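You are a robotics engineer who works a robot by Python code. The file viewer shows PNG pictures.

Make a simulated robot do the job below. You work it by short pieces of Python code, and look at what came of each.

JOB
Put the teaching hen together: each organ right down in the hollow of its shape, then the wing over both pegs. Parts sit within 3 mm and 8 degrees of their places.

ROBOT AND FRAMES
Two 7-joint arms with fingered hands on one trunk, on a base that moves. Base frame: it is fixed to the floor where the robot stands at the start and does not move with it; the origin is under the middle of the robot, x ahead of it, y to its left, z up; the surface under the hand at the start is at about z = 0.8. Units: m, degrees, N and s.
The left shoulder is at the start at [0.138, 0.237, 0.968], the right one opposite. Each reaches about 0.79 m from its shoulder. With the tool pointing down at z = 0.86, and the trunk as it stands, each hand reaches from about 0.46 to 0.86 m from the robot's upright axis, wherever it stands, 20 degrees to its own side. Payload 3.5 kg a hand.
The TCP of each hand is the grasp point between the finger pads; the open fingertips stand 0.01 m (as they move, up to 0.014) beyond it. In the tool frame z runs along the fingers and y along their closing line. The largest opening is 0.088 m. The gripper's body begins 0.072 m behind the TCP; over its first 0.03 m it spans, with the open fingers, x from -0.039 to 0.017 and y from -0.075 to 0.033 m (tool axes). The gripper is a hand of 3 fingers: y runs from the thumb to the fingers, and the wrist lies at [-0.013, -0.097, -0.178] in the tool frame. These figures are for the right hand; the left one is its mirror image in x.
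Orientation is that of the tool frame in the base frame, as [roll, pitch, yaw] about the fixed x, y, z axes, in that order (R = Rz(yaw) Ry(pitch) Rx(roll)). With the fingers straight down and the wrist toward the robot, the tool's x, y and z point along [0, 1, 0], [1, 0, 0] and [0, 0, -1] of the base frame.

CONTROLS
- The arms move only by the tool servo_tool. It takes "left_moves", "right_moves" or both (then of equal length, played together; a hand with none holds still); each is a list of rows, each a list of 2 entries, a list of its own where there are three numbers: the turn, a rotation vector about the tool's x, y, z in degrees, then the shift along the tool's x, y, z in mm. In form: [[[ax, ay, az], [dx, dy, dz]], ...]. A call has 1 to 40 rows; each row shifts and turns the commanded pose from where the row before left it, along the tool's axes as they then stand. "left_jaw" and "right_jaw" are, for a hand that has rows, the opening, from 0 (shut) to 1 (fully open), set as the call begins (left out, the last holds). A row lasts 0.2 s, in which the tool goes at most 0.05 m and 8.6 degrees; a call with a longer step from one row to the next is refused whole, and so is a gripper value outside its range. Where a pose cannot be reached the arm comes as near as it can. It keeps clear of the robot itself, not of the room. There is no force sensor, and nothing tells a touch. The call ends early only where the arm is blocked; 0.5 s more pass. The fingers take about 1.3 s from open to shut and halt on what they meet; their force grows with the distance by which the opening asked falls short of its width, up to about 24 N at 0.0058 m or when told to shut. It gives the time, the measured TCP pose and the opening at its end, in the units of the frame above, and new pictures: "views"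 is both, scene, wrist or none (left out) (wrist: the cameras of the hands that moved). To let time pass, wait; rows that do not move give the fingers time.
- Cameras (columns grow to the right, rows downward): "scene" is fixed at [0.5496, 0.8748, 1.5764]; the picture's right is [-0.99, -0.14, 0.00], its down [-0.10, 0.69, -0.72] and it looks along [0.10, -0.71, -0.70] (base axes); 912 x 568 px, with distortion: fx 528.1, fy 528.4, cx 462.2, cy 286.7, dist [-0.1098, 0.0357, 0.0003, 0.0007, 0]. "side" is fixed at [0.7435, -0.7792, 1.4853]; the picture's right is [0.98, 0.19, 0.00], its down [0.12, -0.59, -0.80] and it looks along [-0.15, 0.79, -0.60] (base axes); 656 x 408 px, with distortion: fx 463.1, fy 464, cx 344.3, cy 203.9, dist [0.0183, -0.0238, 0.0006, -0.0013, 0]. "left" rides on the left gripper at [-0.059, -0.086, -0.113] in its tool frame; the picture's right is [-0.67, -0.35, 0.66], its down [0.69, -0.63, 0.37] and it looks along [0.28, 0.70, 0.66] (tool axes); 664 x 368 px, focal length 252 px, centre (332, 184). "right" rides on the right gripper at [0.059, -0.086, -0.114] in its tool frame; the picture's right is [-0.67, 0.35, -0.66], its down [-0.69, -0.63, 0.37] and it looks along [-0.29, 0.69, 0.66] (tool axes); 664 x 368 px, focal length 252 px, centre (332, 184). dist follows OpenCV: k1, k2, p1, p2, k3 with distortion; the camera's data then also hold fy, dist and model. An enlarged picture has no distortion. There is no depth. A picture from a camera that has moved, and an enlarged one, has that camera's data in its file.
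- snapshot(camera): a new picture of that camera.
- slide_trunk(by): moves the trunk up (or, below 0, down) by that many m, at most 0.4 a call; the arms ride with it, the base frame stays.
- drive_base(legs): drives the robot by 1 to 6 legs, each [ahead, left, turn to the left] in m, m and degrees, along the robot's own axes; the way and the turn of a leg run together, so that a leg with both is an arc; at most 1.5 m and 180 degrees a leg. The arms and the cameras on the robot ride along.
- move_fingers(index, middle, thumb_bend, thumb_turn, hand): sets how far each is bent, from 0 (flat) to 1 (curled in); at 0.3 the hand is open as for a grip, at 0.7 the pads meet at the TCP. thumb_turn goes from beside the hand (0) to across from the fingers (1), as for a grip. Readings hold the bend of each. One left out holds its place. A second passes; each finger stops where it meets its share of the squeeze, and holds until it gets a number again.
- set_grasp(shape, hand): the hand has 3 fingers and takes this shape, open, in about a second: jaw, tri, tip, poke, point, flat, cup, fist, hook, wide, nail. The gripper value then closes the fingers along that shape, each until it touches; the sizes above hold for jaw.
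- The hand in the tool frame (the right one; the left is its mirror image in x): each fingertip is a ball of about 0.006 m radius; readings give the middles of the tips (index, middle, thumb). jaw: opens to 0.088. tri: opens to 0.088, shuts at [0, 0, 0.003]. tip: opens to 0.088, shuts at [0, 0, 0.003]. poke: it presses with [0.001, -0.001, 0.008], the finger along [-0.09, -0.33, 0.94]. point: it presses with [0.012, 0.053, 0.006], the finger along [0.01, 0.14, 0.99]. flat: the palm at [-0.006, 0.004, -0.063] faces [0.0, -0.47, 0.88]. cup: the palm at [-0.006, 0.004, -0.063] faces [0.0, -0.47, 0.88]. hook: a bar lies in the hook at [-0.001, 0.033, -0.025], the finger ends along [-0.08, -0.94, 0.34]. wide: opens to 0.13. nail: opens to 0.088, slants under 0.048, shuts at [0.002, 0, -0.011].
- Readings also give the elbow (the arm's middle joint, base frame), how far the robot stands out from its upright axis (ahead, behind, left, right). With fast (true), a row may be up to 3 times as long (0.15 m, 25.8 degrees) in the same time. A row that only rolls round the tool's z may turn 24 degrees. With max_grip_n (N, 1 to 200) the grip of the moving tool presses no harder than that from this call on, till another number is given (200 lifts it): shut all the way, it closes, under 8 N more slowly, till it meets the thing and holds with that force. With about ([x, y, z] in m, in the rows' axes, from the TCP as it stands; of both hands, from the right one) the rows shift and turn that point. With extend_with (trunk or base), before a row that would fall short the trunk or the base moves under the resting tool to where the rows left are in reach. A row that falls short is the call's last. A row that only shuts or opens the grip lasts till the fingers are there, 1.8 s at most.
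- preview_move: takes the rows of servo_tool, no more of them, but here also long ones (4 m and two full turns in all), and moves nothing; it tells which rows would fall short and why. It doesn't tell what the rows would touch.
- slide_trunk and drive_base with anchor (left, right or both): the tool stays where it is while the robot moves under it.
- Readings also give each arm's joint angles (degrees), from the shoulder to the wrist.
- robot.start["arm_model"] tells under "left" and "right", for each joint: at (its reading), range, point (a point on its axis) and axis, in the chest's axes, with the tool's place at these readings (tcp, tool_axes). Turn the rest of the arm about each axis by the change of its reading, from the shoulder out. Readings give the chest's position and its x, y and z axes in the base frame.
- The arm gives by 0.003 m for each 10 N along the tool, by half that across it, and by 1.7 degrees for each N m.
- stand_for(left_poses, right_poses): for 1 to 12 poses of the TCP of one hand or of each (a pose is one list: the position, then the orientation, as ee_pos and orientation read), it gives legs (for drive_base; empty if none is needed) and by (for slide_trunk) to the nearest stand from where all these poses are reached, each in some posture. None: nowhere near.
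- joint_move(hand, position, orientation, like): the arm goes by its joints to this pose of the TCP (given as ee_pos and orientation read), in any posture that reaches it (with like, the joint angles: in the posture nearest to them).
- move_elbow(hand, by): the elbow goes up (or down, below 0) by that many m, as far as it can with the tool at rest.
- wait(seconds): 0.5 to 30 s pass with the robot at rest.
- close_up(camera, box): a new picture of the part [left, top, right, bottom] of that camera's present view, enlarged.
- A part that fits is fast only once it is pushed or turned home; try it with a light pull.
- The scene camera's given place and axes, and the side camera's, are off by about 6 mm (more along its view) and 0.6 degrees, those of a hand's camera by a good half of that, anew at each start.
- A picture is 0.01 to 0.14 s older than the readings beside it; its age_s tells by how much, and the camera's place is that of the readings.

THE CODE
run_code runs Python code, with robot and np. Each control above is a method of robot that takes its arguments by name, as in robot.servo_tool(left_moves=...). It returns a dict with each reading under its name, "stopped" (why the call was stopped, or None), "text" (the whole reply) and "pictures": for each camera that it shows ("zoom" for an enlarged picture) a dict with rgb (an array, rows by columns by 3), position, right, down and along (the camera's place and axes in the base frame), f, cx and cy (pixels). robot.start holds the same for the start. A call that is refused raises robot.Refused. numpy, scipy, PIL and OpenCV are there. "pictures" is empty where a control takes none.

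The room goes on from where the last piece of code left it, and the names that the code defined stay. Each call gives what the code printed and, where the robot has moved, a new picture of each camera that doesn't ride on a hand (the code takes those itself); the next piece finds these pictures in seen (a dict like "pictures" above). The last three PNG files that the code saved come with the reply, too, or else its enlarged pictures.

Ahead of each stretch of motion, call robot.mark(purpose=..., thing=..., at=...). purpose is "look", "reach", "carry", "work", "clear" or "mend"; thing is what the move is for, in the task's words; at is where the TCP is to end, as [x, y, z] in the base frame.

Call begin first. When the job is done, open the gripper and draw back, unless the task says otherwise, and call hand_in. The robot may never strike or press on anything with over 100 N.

Request:
begin()

```text
The code runs in /workdir/runs/start0.
time_s: 0.0
left_ee_pos: [0.4451, 0.3465, 1.0817]
left_orientation: [-180.0, 0.1, 90.1]
left_gripper_width: 0.0879
left_shape: jaw
left_bend: [0.3, 0.3, 0.3, 0.97]
left_fingertips: [[-0.0048, 0.0488, 0.0019], [0.0081, 0.0504, 0.0029], [0.0006, -0.0501, 0.0008]]
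left_joint angles: [61.3, 139.3, -10.8, 111.5, 150.8, -82.3, 48.7]
left_elbow: [0.086, 0.4535, 1.1692]
right_ee_pos: [0.51, -0.0726, 1.0888]
right_orientation: [-180.0, 0.0, 90.0]
right_gripper_width: 0.0874
right_shape: jaw
right_bend: [0.3, 0.3, 0.3, 0.97]
right_fingertips: [[0.0048, 0.049, 0.0018], [-0.0091, 0.0514, 0.0031], [0.0006, -0.05, 0.0008]]
right_joint angles: [154.3, 62.7, -84.4, 103.6, -115.7, 109.8, -141.7]
right_elbow: [0.3268, -0.3546, 1.1998]
trunk travel left (down, up): [-0.075, 0.38]
robot x, y, heading: [0.0027, -0.0023, 0.1]
stands out: [0.573, 0.244, 0.532, 0.411]
chest position: [0.0861, 0.0003, 0.9788]
chest axes: [[0.9284, -0.0003, -0.3717], [0.0, 1.0, -0.0008], [0.3717, 0.0008, 0.9284]]
at 0 s; pictures: scene, side
```

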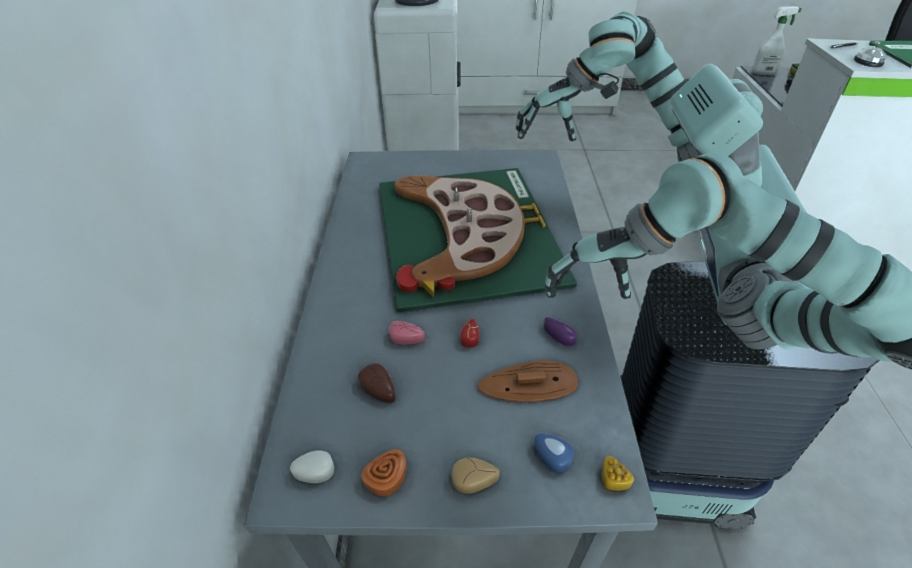

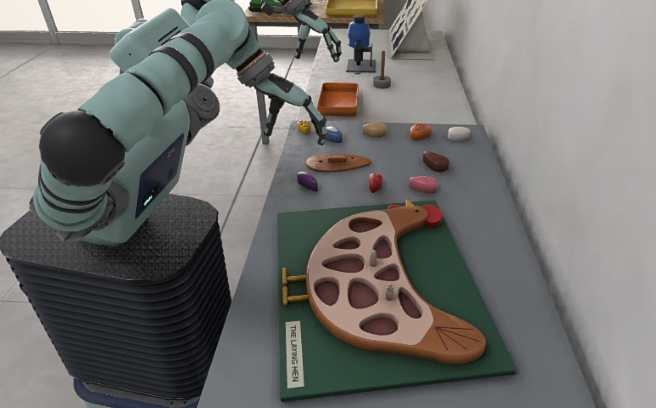

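```python
import json
print(robot.start.keys())
print(robot.start['text'] if 'text' in robot.start else '')
print(json.dumps(robot.start['arm_model'], default=lambda o: np.array(o).tolist()))
for c,p in robot.start['pictures'].items():
    print(c, {k:(v if k!='rgb' else v.shape) for k,v in p.items()})
z1 = robot.close_up(camera='scene', box=[370,160,590,320])
z2 = robot.close_up(camera='side', box=[270,190,520,400])
print({k:(v if k!='rgb' else v.shape) for k,v in z1['pictures']['zoom'].items()})
```

```text
dict_keys(['stopped', 'text', 'time_s', 'left_ee_pos', 'left_orientation', 'left_gripper_width', 'left_shape', 'left_bend', 'left_fingertips', 'left_joint angles', 'left_elbow', 'right_ee_pos', 'right_orientation', 'right_gripper_width', 'right_shape', 'right_bend', 'right_fingertips', 'right_joint angles', 'right_elbow', 'trunk travel left (down, up)', 'robot x, y, heading', 'stands out', 'chest position', 'chest axes', 'pictures', 'arm_model'])
time_s: 0.0
left_ee_pos: [0.4451, 0.3465, 1.0817]
left_orientation: [-180.0, 0.1, 90.1]
left_gripper_width: 0.0879
left_shape: jaw
left_bend: [0.3, 0.3, 0.3, 0.97]
left_fingertips: [[-0.0048, 0.0488, 0.0019], [0.0081, 0.0504, 0.0029], [0.0006, -0.0501, 0.0008]]
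left_joint angles: [61.3, 139.3, -10.8, 111.5, 150.8, -82.3, 48.7]
left_elbow: [0.086, 0.4535, 1.1692]
right_ee_pos: [0.51, -0.0726, 1.0888]
right_orientation: [-180.0, 0.0, 90.0]
right_gripper_width: 0.0874
right_shape: jaw
right_bend: [0.3, 0.3, 0.3, 0.97]
right_fingertips: [[0.0048, 0.049, 0.0018], [-0.0091, 0.0514, 0.0031], [0.0006, -0.05, 0.0008]]
right_joint angles: [154.3, 62.7, -84.4, 103.6, -115.7, 109.8, -141.7]
right_elbow: [0.3268, -0.3546, 1.1998]
trunk travel left (down, up): [-0.075, 0.38]
robot x, y, heading: [0.0027, -0.0023, 0.1]
stands out: [0.573, 0.244, 0.532, 0.411]
chest position: [0.0861, 0.0003, 0.9788]
chest axes: [[0.9284, -0.0003, -0.3717], [0.0, 1.0, -0.0008], [0.3717, 0.0008, 0.9284]]
{"left": {"at": [61.3, 139.32, -10.82, 111.53, 150.79, -82.32, 48.72], "range": [[-66.0, 170.0], [-23.0, 147.0], [-147.0, 147.0], [2.0, 144.0], [-164.0, 164.0], [-164.0, 164.0], [-172.0, 172.0]], "point": [[0.0358, 0.1722, 0.0003], [0.0532, 0.2366, 0.0103], [0.0109, 0.3028, 0.0548], [-0.0703, 0.4533, 0.1813], [-0.009, 0.4353, 0.2528], [0.1344, 0.3582, 0.359], [0.1815, 0.3583, 0.3307]], "axis": [[0.0014, -0.9551, -0.2962], [0.477, -0.2597, 0.8397], [0.4687, -0.733, -0.493], [0.6407, 0.6663, -0.3815], [-0.7377, 0.3965, -0.5464], [-0.7633, -0.5721, -0.3], [-0.8571, -0.0009, 0.5152]], "slides": [false, false, false, false, false, false, false], "tcp": [0.2908, 0.3457, 0.2304], "tool_axes": [[-0.0011, 1.0, -0.0001], [0.9273, 0.0011, 0.3744], [0.3744, 0.0003, -0.9273]]}, "right": {"at": [154.29, 62.74, -84.37, 103.63, -115.74, 109.81, -141.68], "range": [[-66.0, 170.0], [-23.0, 147.0], [-147.0, 147.0], [2.0, 144.0], [-164.0, 164.0], [-164.0, 164.0], [-172.0, 172.0]], "point": [[0.0359, -0.1738, 0.0], [0.0445, -0.23, 0.0362], [0.0716, -0.2748, 0.1097], [0.1413, -0.3544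, 0.2944], [0.1641, -0.2746, 0.3425], [0.1915, -0.088, 0.3898], [0.2386, -0.088, 0.3614]], "axis": [[-0.0009, -0.9556, 0.2948], [0.9026, -0.1276, -0.411], [0.3008, -0.4961, 0.8145], [-0.9285, 0.0427, 0.3689], [0.1408, 0.9597, 0.2432], [0.1515, 0.6806, -0.7169], [0.8567, 0.001, -0.5158]], "slides": [false, false, false, false, false, false, false], "tcp": [0.3478, -0.0751, 0.2611], "tool_axes": [[-0.0001, 1.0, 0.0016], [0.9275, -0.0005, 0.3738], [0.3738, 0.0016, -0.9275]]}}
scene {'position': array([0.5496, 0.8748, 1.5764]), 'right': array([-0.9895, -0.1447,  0.    ]), 'down': array([-0.1007,  0.6884, -0.7183]), 'along': array([ 0.104 , -0.7108, -0.6957]), 'f': 528.1, 'cx': 462.2, 'cy': 286.7, 'fy': 528.4, 'dist': array([-0.1098,  0.0357,  0.0003,  0.0007,  0.    ]), 'model': 'radial', 'age_s': 0.136, 'rgb': (568, 912, 3)}
right {'position': array([ 0.4234, -0.0129,  1.2032]), 'right': array([ 0.3489, -0.6704,  0.6549]), 'down': array([-0.6308, -0.6848, -0.365 ]), 'along': array([ 0.6931, -0.2856, -0.6618]), 'f': 251.6, 'cx': 332.0, 'cy': 184.0, 'age_s': 0.115, 'rgb': (368, 664, 3)}
left {'position': array([0.3591, 0.2883, 1.1946]), 'right': array([-0.3485, -0.6713, -0.6541]), 'down': array([-0.6309,  0.6841, -0.366 ]), 'along': array([ 0.6932,  0.2851, -0.6619]), 'f': 251.6, 'cx': 332.0, 'cy': 184.0, 'age_s': 0.129, 'rgb': (368, 664, 3)}
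side {'position': array([ 0.7435, -0.7792,  1.4853]), 'right': array([0.9812, 0.193 , 0.    ]), 'down': array([ 0.1154, -0.5864, -0.8018]), 'along': array([-0.1548,  0.7867, -0.5976]), 'f': 463.1, 'cx': 344.3, 'cy': 203.9, 'fy': 464.0, 'dist': array([ 0.0183, -0.0238,  0.0006, -0.0013,  0.    ]), 'model': 'radial', 'age_s': 0.121, 'rgb': (408, 656, 3)}
{'position': array([0.5496, 0.8748, 1.5764]), 'right': array([-0.9895, -0.1447,  0.    ]), 'down': array([-0.1007,  0.6884, -0.7183]), 'along': array([ 0.104 , -0.7108, -0.6957]), 'f': 1867.4, 'cx': 392.0, 'cy': 453.2, 'age_s': 0.136, 'rgb': (572, 912, 3)}
at 0 s; pictures: 002_zoom.png, 003_zoom.png
```

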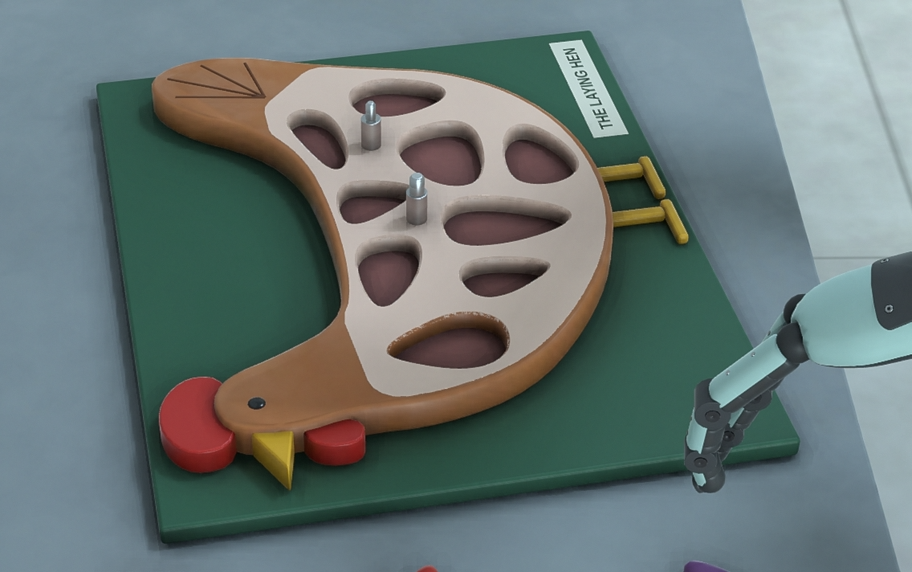

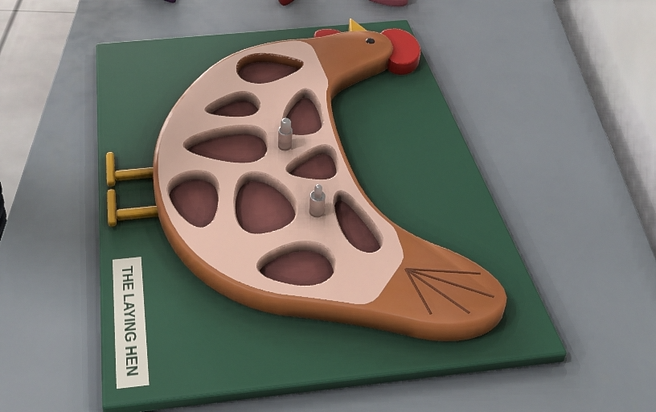

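```python
from PIL import Image
import cv2
def save(name, rgb): Image.fromarray(np.asarray(rgb).astype(np.uint8)).save(name)
z3 = robot.close_up(camera='scene', box=[340,300,600,420])
z4 = robot.close_up(camera='scene', box=[270,415,650,515])
z5 = robot.close_up(camera='side', box=[285,105,485,205])
```

```text
at 0 s; pictures: 004_zoom.png, 005_zoom.png, 006_zoom.png
```

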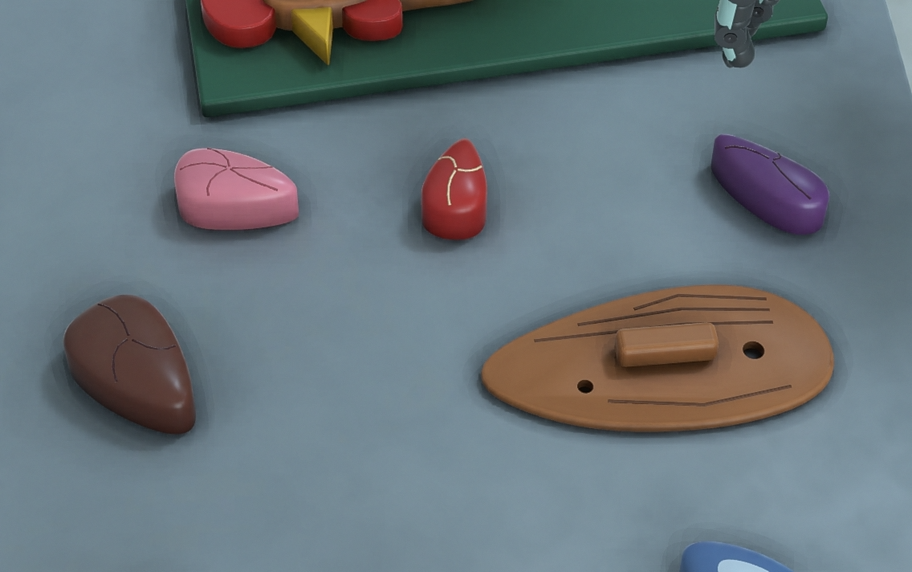

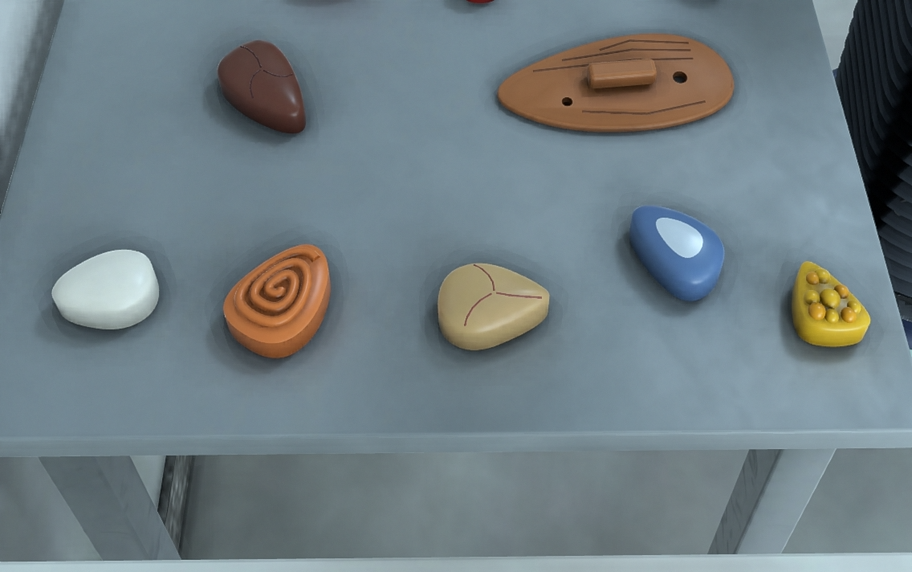

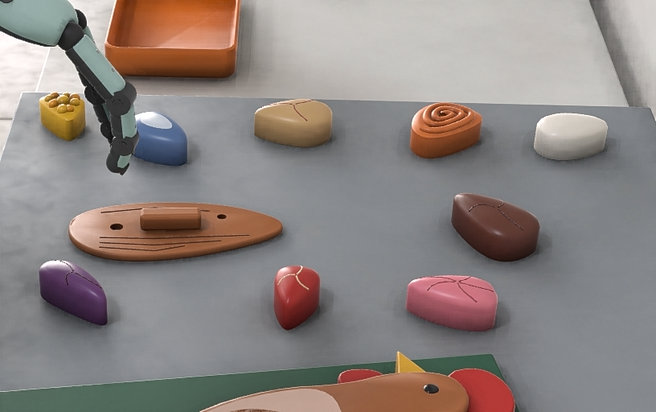

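```python
sl = robot.snapshot(camera='left'); sr = robot.snapshot(camera='right')
print(sl['pictures'].keys())
save('l.png', cv2.resize(sl['pictures']['left']['rgb'],None,fx=2,fy=2,interpolation=cv2.INTER_CUBIC)); save('r.png', cv2.resize(sr['pictures']['right']['rgb'],None,fx=2,fy=2,interpolation=cv2.INTER_CUBIC))
```

```text
dict_keys(['left'])
at 0 s; pictures: l.png, r.png
```

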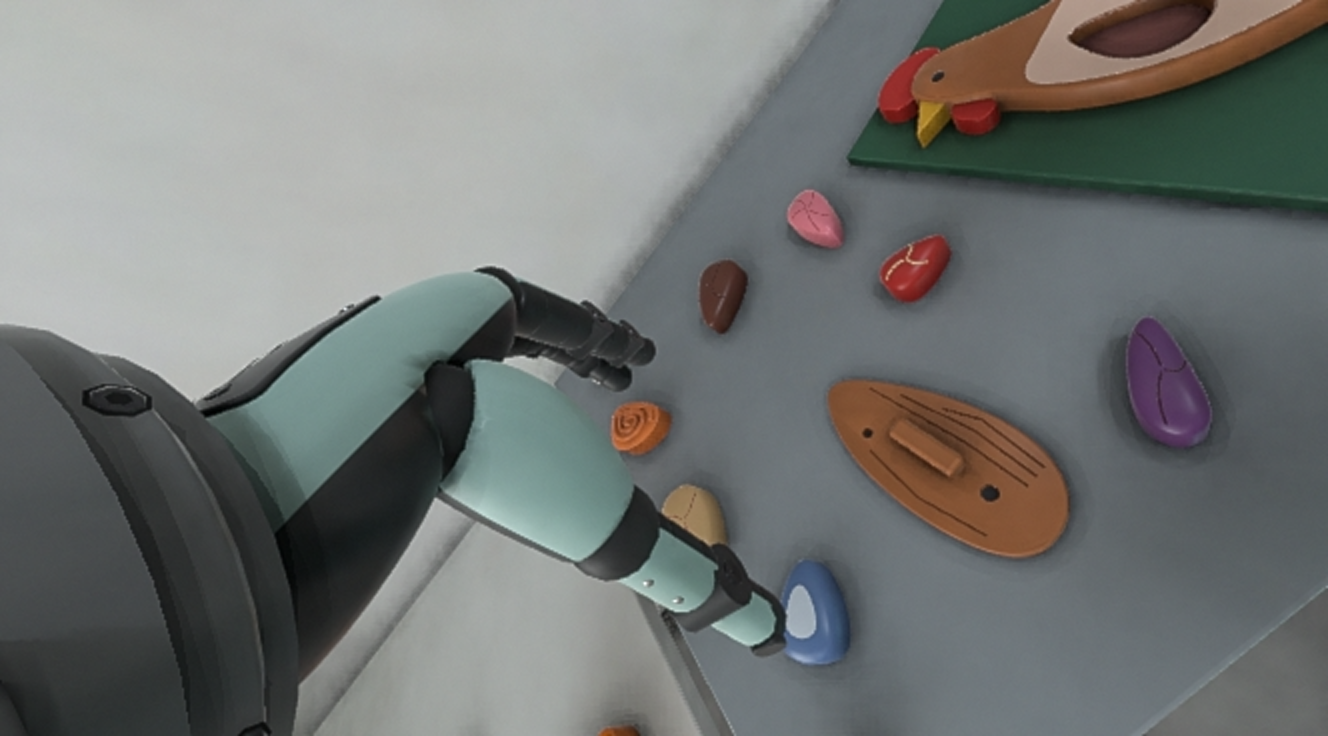

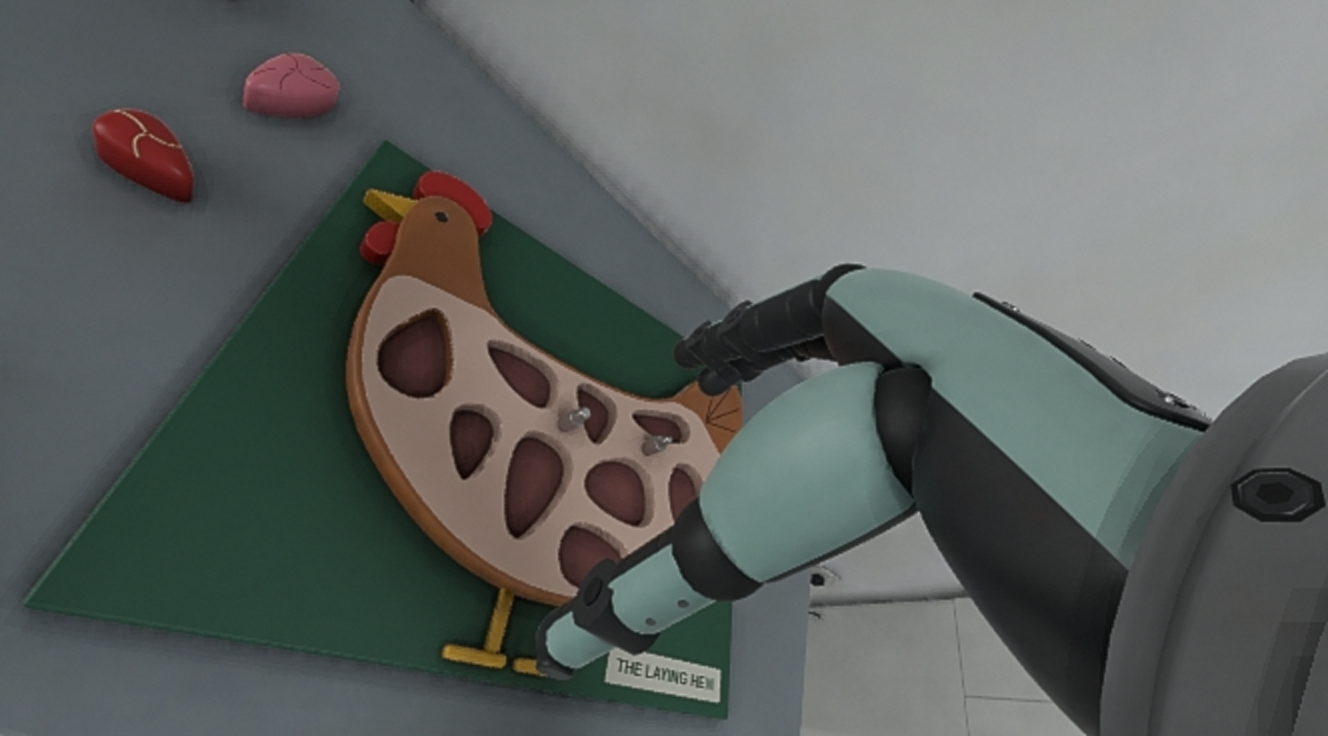

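```python
import pickle, os
def zoom(cam, box):
    r = robot.close_up(camera=cam, box=[int(b) for b in box])
    p = dict(r['pictures']['zoom']); p['cam']=cam; p['box']=box
    return p
Z={}
Z['sc_hen']=zoom('scene',[405,168,557,298])
Z['si_hen']=zoom('side',[296,203,446,348])
Z['r_hen']=zoom('right',[165,135,375,315])
for k in Z: print(k,{a:(v if a!='rgb' else v.shape) for a,v in Z[k].items()})
```

```text
sc_hen {'position': array([0.5496, 0.8748, 1.5764]), 'right': array([-0.9895, -0.1447,  0.    ]), 'down': array([-0.1007,  0.6884, -0.7183]), 'along': array([ 0.104 , -0.7108, -0.6957]), 'f': 2304.8, 'cx': 372.9, 'cy': 522.2, 'age_s': 0.136, 'rgb': (572, 912, 3), 'cam': 'scene', 'box': [405, 168, 557, 298]}
si_hen {'position': array([ 0.7435, -0.7792,  1.4853]), 'right': array([0.9812, 0.193 , 0.    ]), 'down': array([ 0.1154, -0.5864, -0.8018]), 'along': array([-0.1548,  0.7867, -0.5976]), 'f': 1319.5, 'cx': 251.7, 'cy': 2.6, 'age_s': 0.121, 'rgb': (412, 656, 3), 'cam': 'side', 'box': [296, 203, 446, 348]}
r_hen {'position': array([ 0.4234, -0.0129,  1.2032]), 'right': array([ 0.3489, -0.6704,  0.6549]), 'down': array([-0.6308, -0.6848, -0.365 ]), 'along': array([ 0.6931, -0.2856, -0.6618]), 'f': 514.3, 'cx': 458.8, 'cy': 100.2, 'age_s': 0.115, 'rgb': (368, 664, 3), 'cam': 'right', 'box': [165, 135, 375, 315]}
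at 0 s; pictures: 009_zoom.png, 010_zoom.png, 011_zoom.png
```

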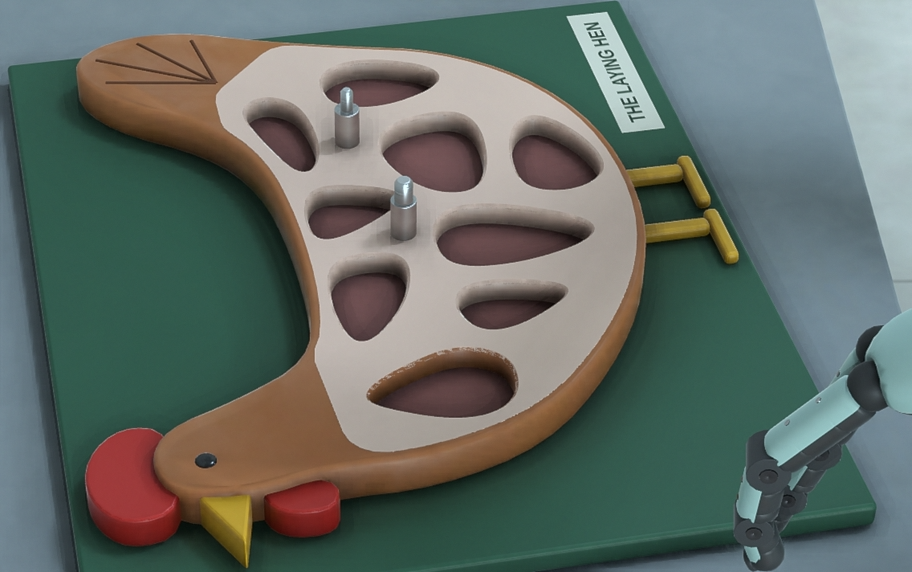

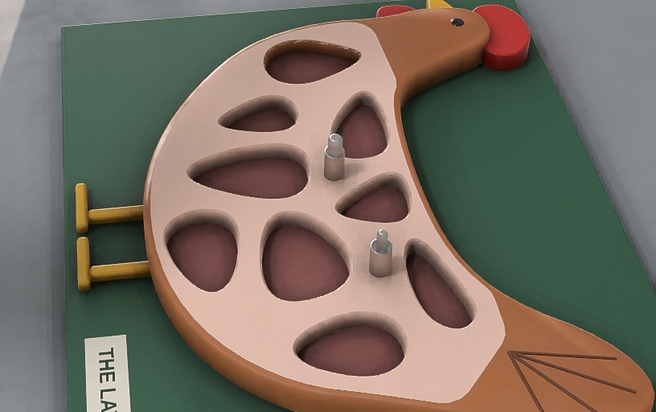

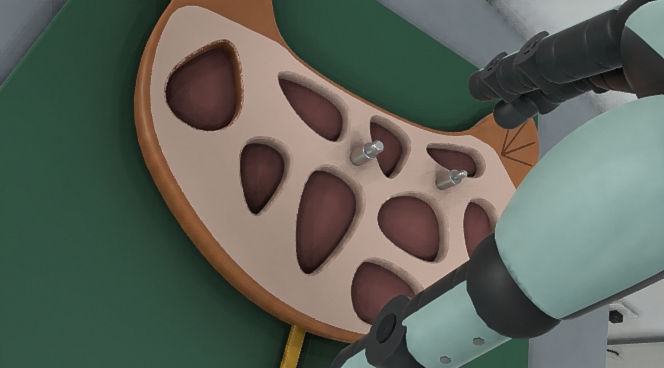

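```python
SIZE={'scene':(912,568),'side':(656,408),'left':(664,368),'right':(664,368)}
F0={'scene':528.1,'side':463.1,'left':251.6,'right':251.6}
def mosaic(cam, box, s=6):
    W,H=SIZE[cam]; tw,th=int(W/s),int(H/s)
    x0,y0,x1,y1=box
    nx=max(1,int(np.ceil((x1-x0-tw)/(tw*0.88)))+1); ny=max(1,int(np.ceil((y1-y0-th)/(th*0.88)))+1)
    xs=np.linspace(x0,max(x0,x1-tw),nx); ys=np.linspace(y0,max(y0,y1-th),ny)
    tiles=[zoom(cam,[x,y,min(W,x+tw),min(H,y+th)]) for y in ys for x in xs]
    f=F0[cam]*s
    ext=np.array([[(-t['cx'])/t['f'],(-t['cy'])/t['f'],(t['rgb'].shape[1]-t['cx'])/t['f'],(t['rgb'].shape[0]-t['cy'])/t['f']] for t in tiles])
    u0,v0=ext[:,0].min(),ext[:,1].min(); u1,v1=ext[:,2].max(),ext[:,3].max()
    cx,cy=-u0*f,-v0*f; w,h=int((u1-u0)*f),int((v1-v0)*f)
    acc=np.zeros((h,w,3),np.float32); wt=np.zeros((h,w),np.float32)
    for t in tiles:
        k=f/t['f']
        # continuous coords: pixel i centre at i+0.5
        M=np.array([[k,0,cx-k*t['cx']+0.5*k-0.5],[0,k,cy-k*t['cy']+0.5*k-0.5]])
        hh,ww=t['rgb'].shape[:2]
        wy=np.minimum(np.arange(hh)+1,hh-np.arange(hh))[:,None]; wx=np.minimum(np.arange(ww)+1,ww-np.arange(ww))[None,:]
        wm=np.clip(np.minimum(wx,wy)-2,0,30).astype(np.float32)
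        a=cv2.warpAffine(t['rgb'].astype(np.float32),M,(w,h),flags=cv2.INTER_CUBIC); b=cv2.warpAffine(wm,M,(w,h))
        acc+=a*b[...,None]; wt+=b
    img=np.clip(acc/np.maximum(wt,1e-6)[...,None],0,255).astype(np.uint8)
    t=tiles[0]
    return dict(rgb=img,position=np.array(t['position']),right=np.array(t['right']),down=np.array(t['down']),along=np.array(t['along']),f=f,cx=cx,cy=cy,cam=cam,nt=len(tiles))
M0={}
import time; t0=time.time()
M0['scene']=mosaic('scene',[235,140,670,540])
M0['side']=mosaic('side',[255,105,530,408])
print(time.time()-t0)
M0['left']=mosaic('left',[270,0,664,368],s=4)
M0['right']=mosaic('right',[0,10,400,368],s=4)
for k,m in M0.items(): print(k,m['rgb'].shape,m['f'],m['cx'],m['cy'],m['nt'])
pickle.dump(M0,open('M0.pkl','wb'))
save('m_left.png',M0['left']['rgb']); save('m_side.png',M0['side']['rgb']); save('m_scene.png',M0['scene']['rgb'])
print(os.getcwd(), time.time()-t0)
```

```text
69.89297866821289
scene (2496, 2742, 3) 3168.6000000000004 1435.2181015905594 909.3665086887837 20
side (1814, 1648, 3) 2778.6000000000004 535.1584396959703 593.5841699257294 15
left (1472, 1576, 3) 1006.4 248.04929437487576 736.1462929835022 15
right (1432, 1600, 3) 1006.4 1328.2639634267541 696.1383422778772 15
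/workdir/runs/start0 111.52702283859253
at 0 s; pictures: m_left.png, m_side.png
```

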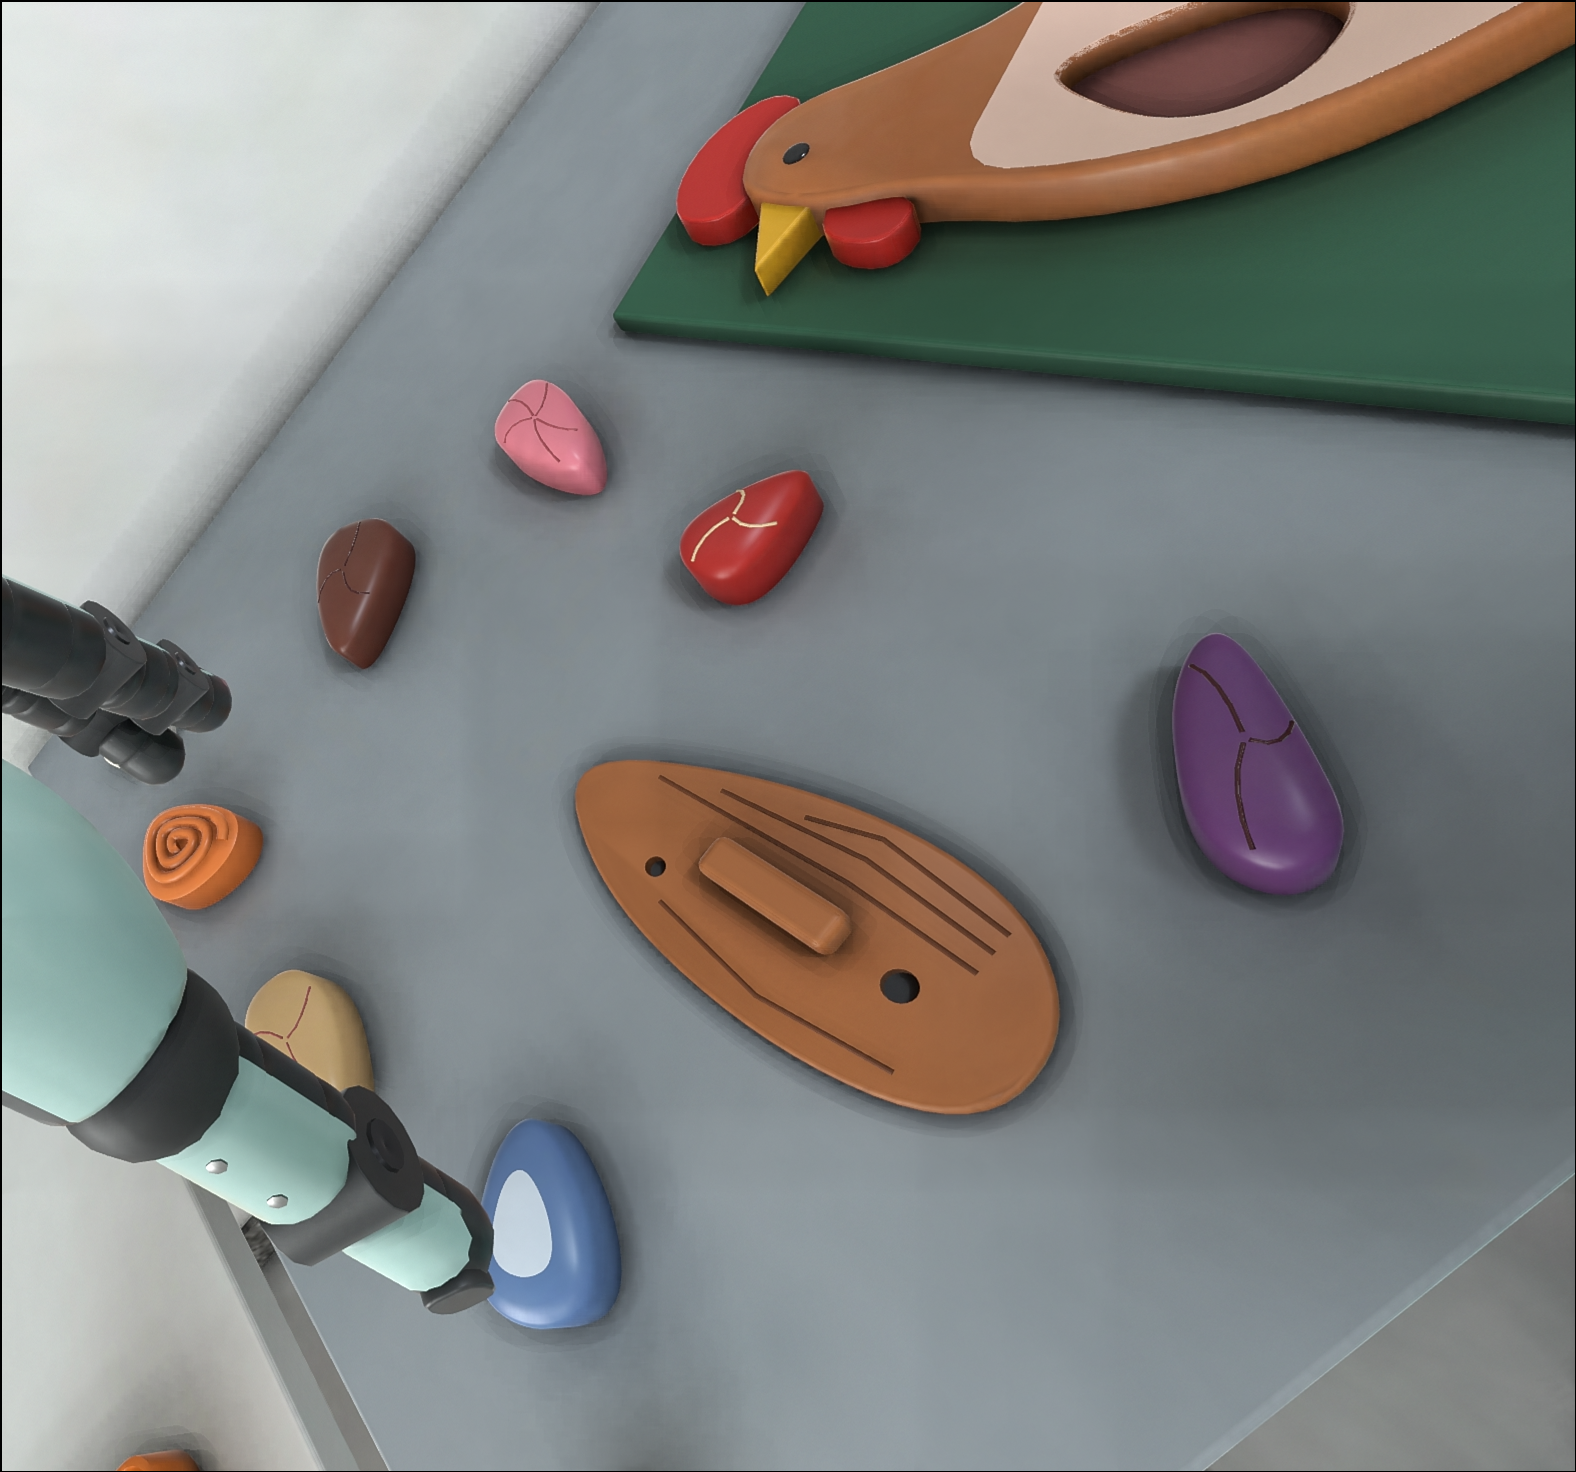

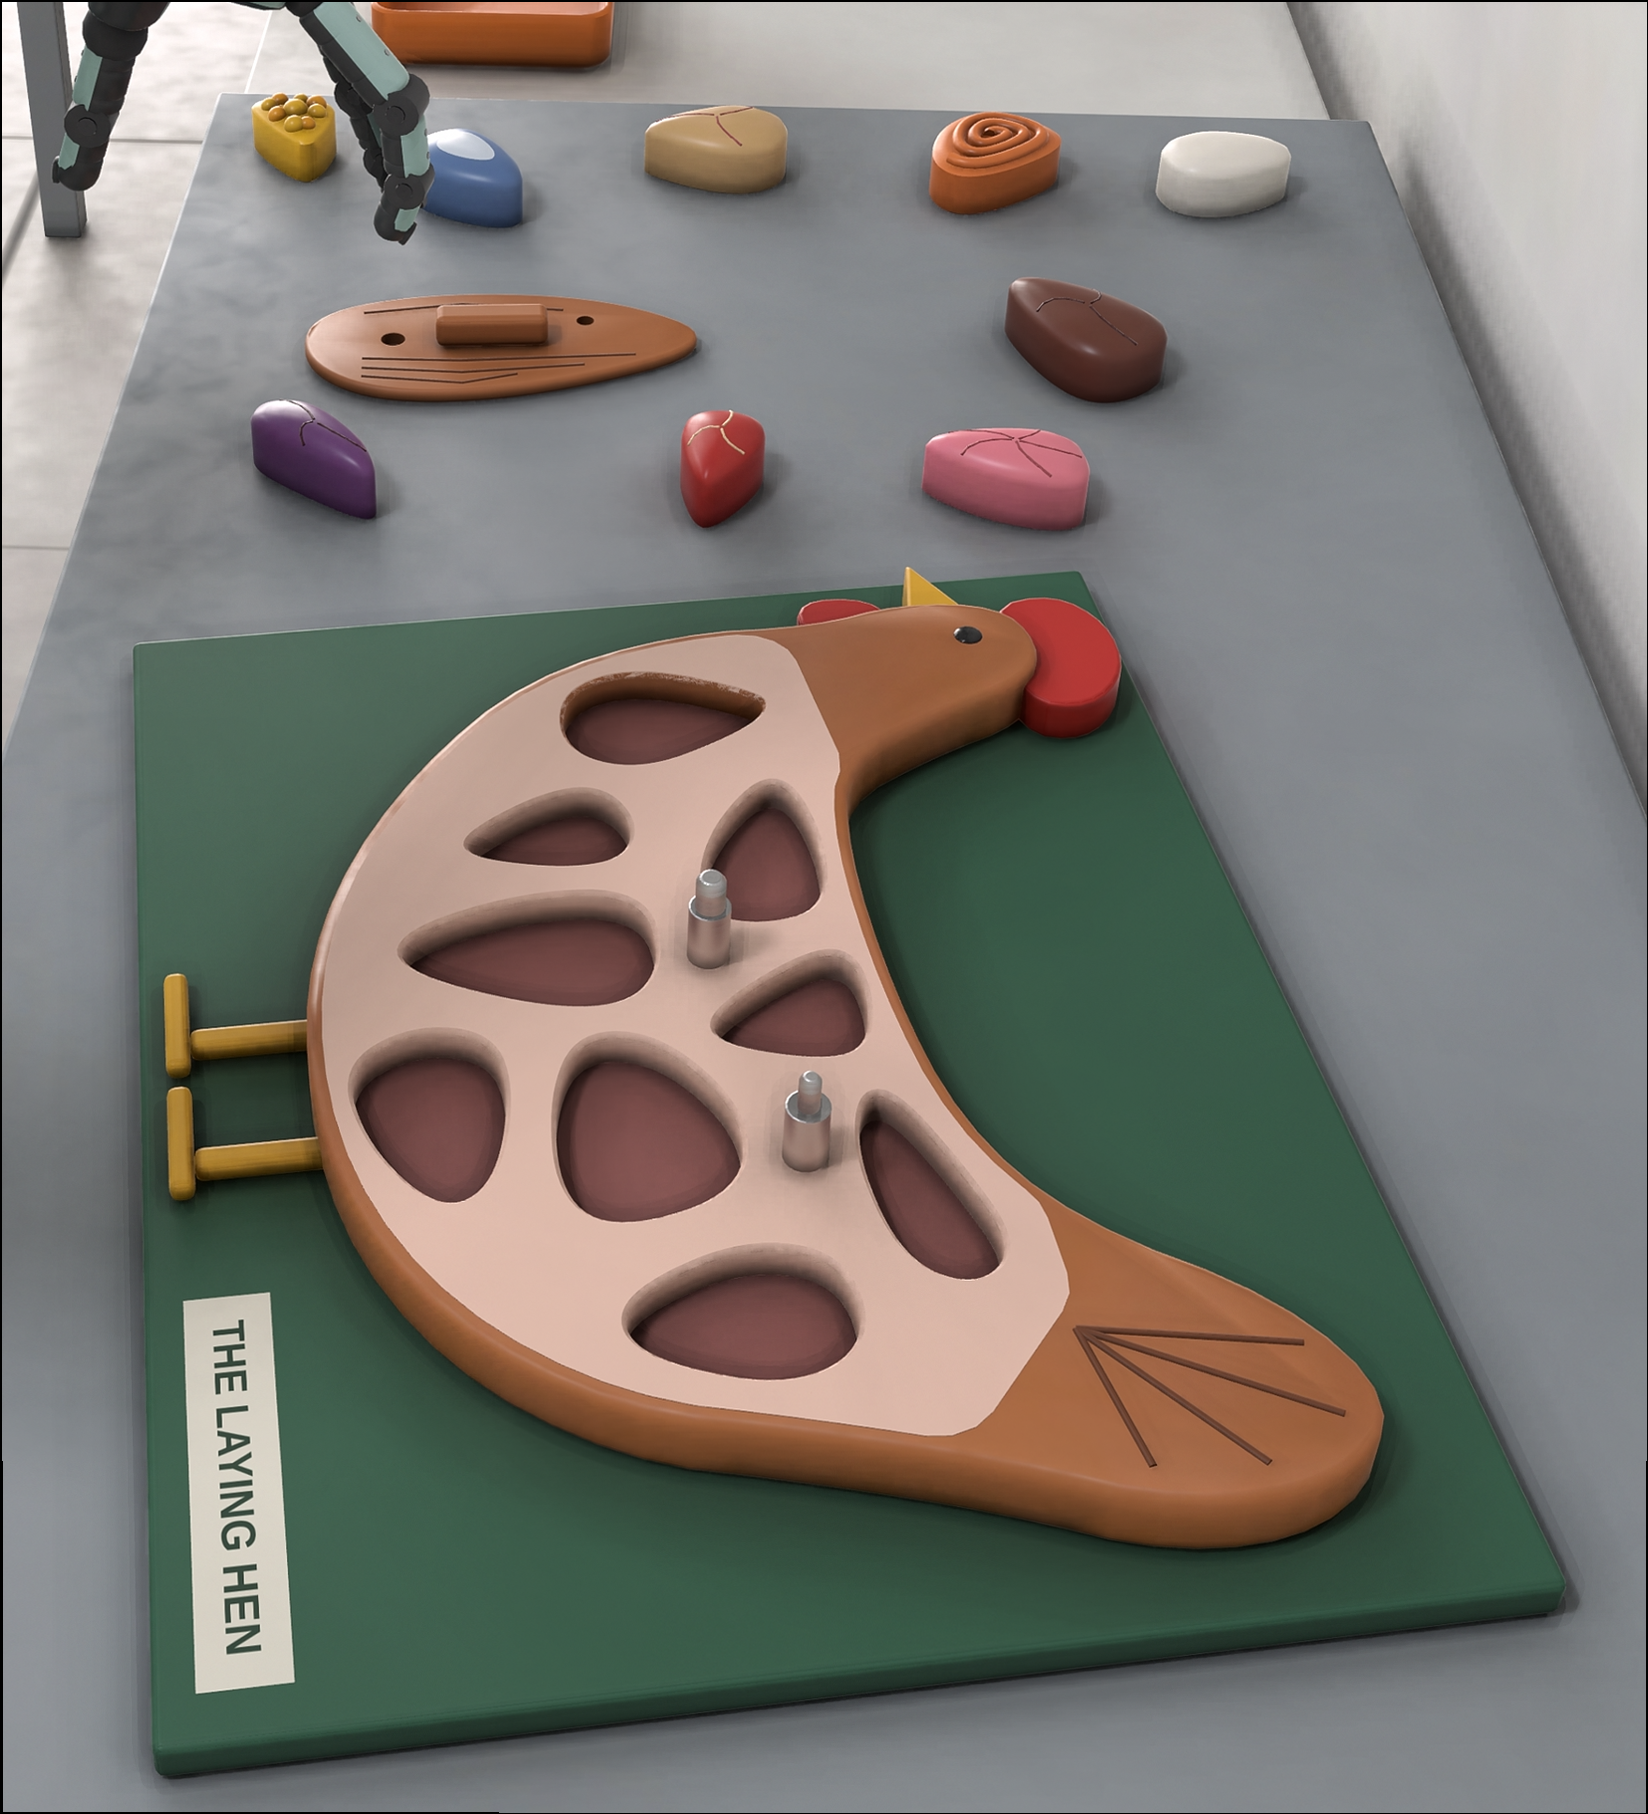

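```python
save('m_right.png',M0['right']['rgb'])
save('m_sc1.png',M0['scene']['rgb'][100:1150,750:2250])
save('m_sc2.png',M0['scene']['rgb'][1050:2450,100:2650])
```

```text
at 0 s; pictures: m_right.png, m_sc1.png
```

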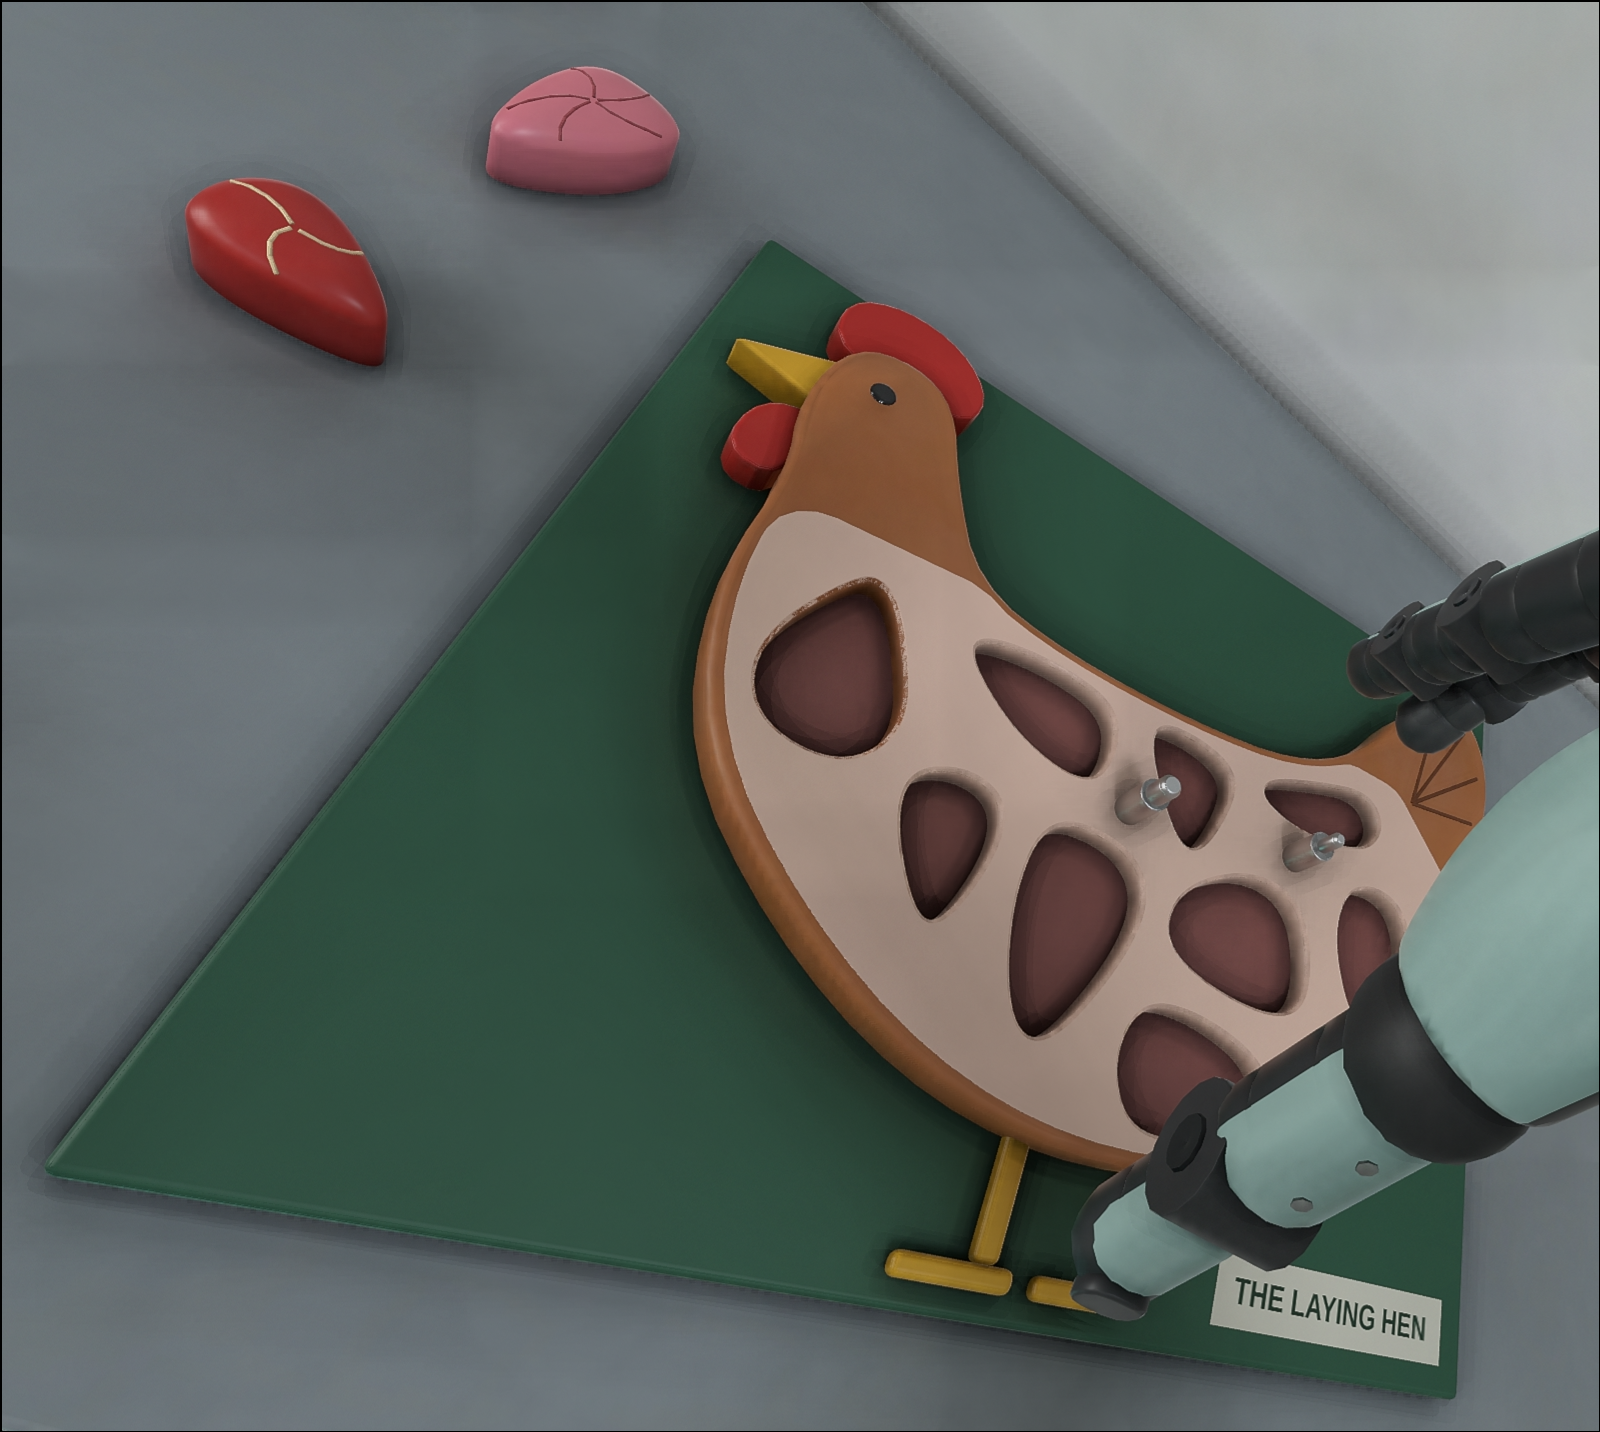

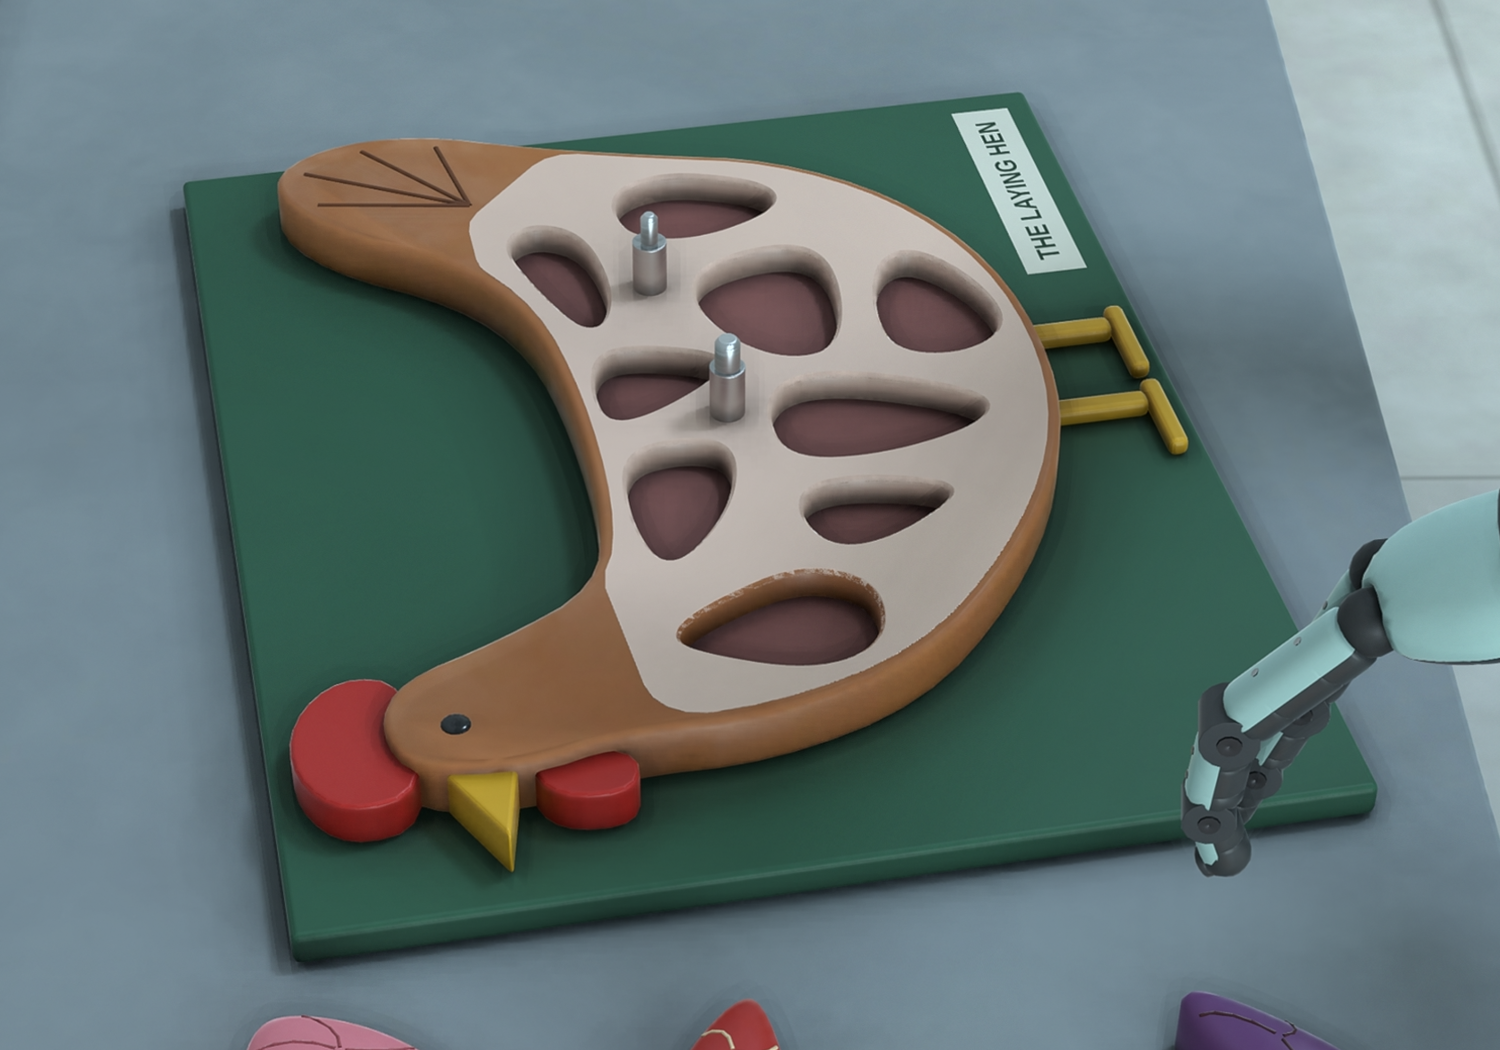

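```python
save('a.png',M0['scene']['rgb'][1050:1750,650:2250])
save('b.png',M0['scene']['rgb'][1750:2450,100:1400])
save('c.png',M0['scene']['rgb'][1750:2450,1300:2700])
```

```text
at 0 s; pictures: a.png, b.png, c.png
```

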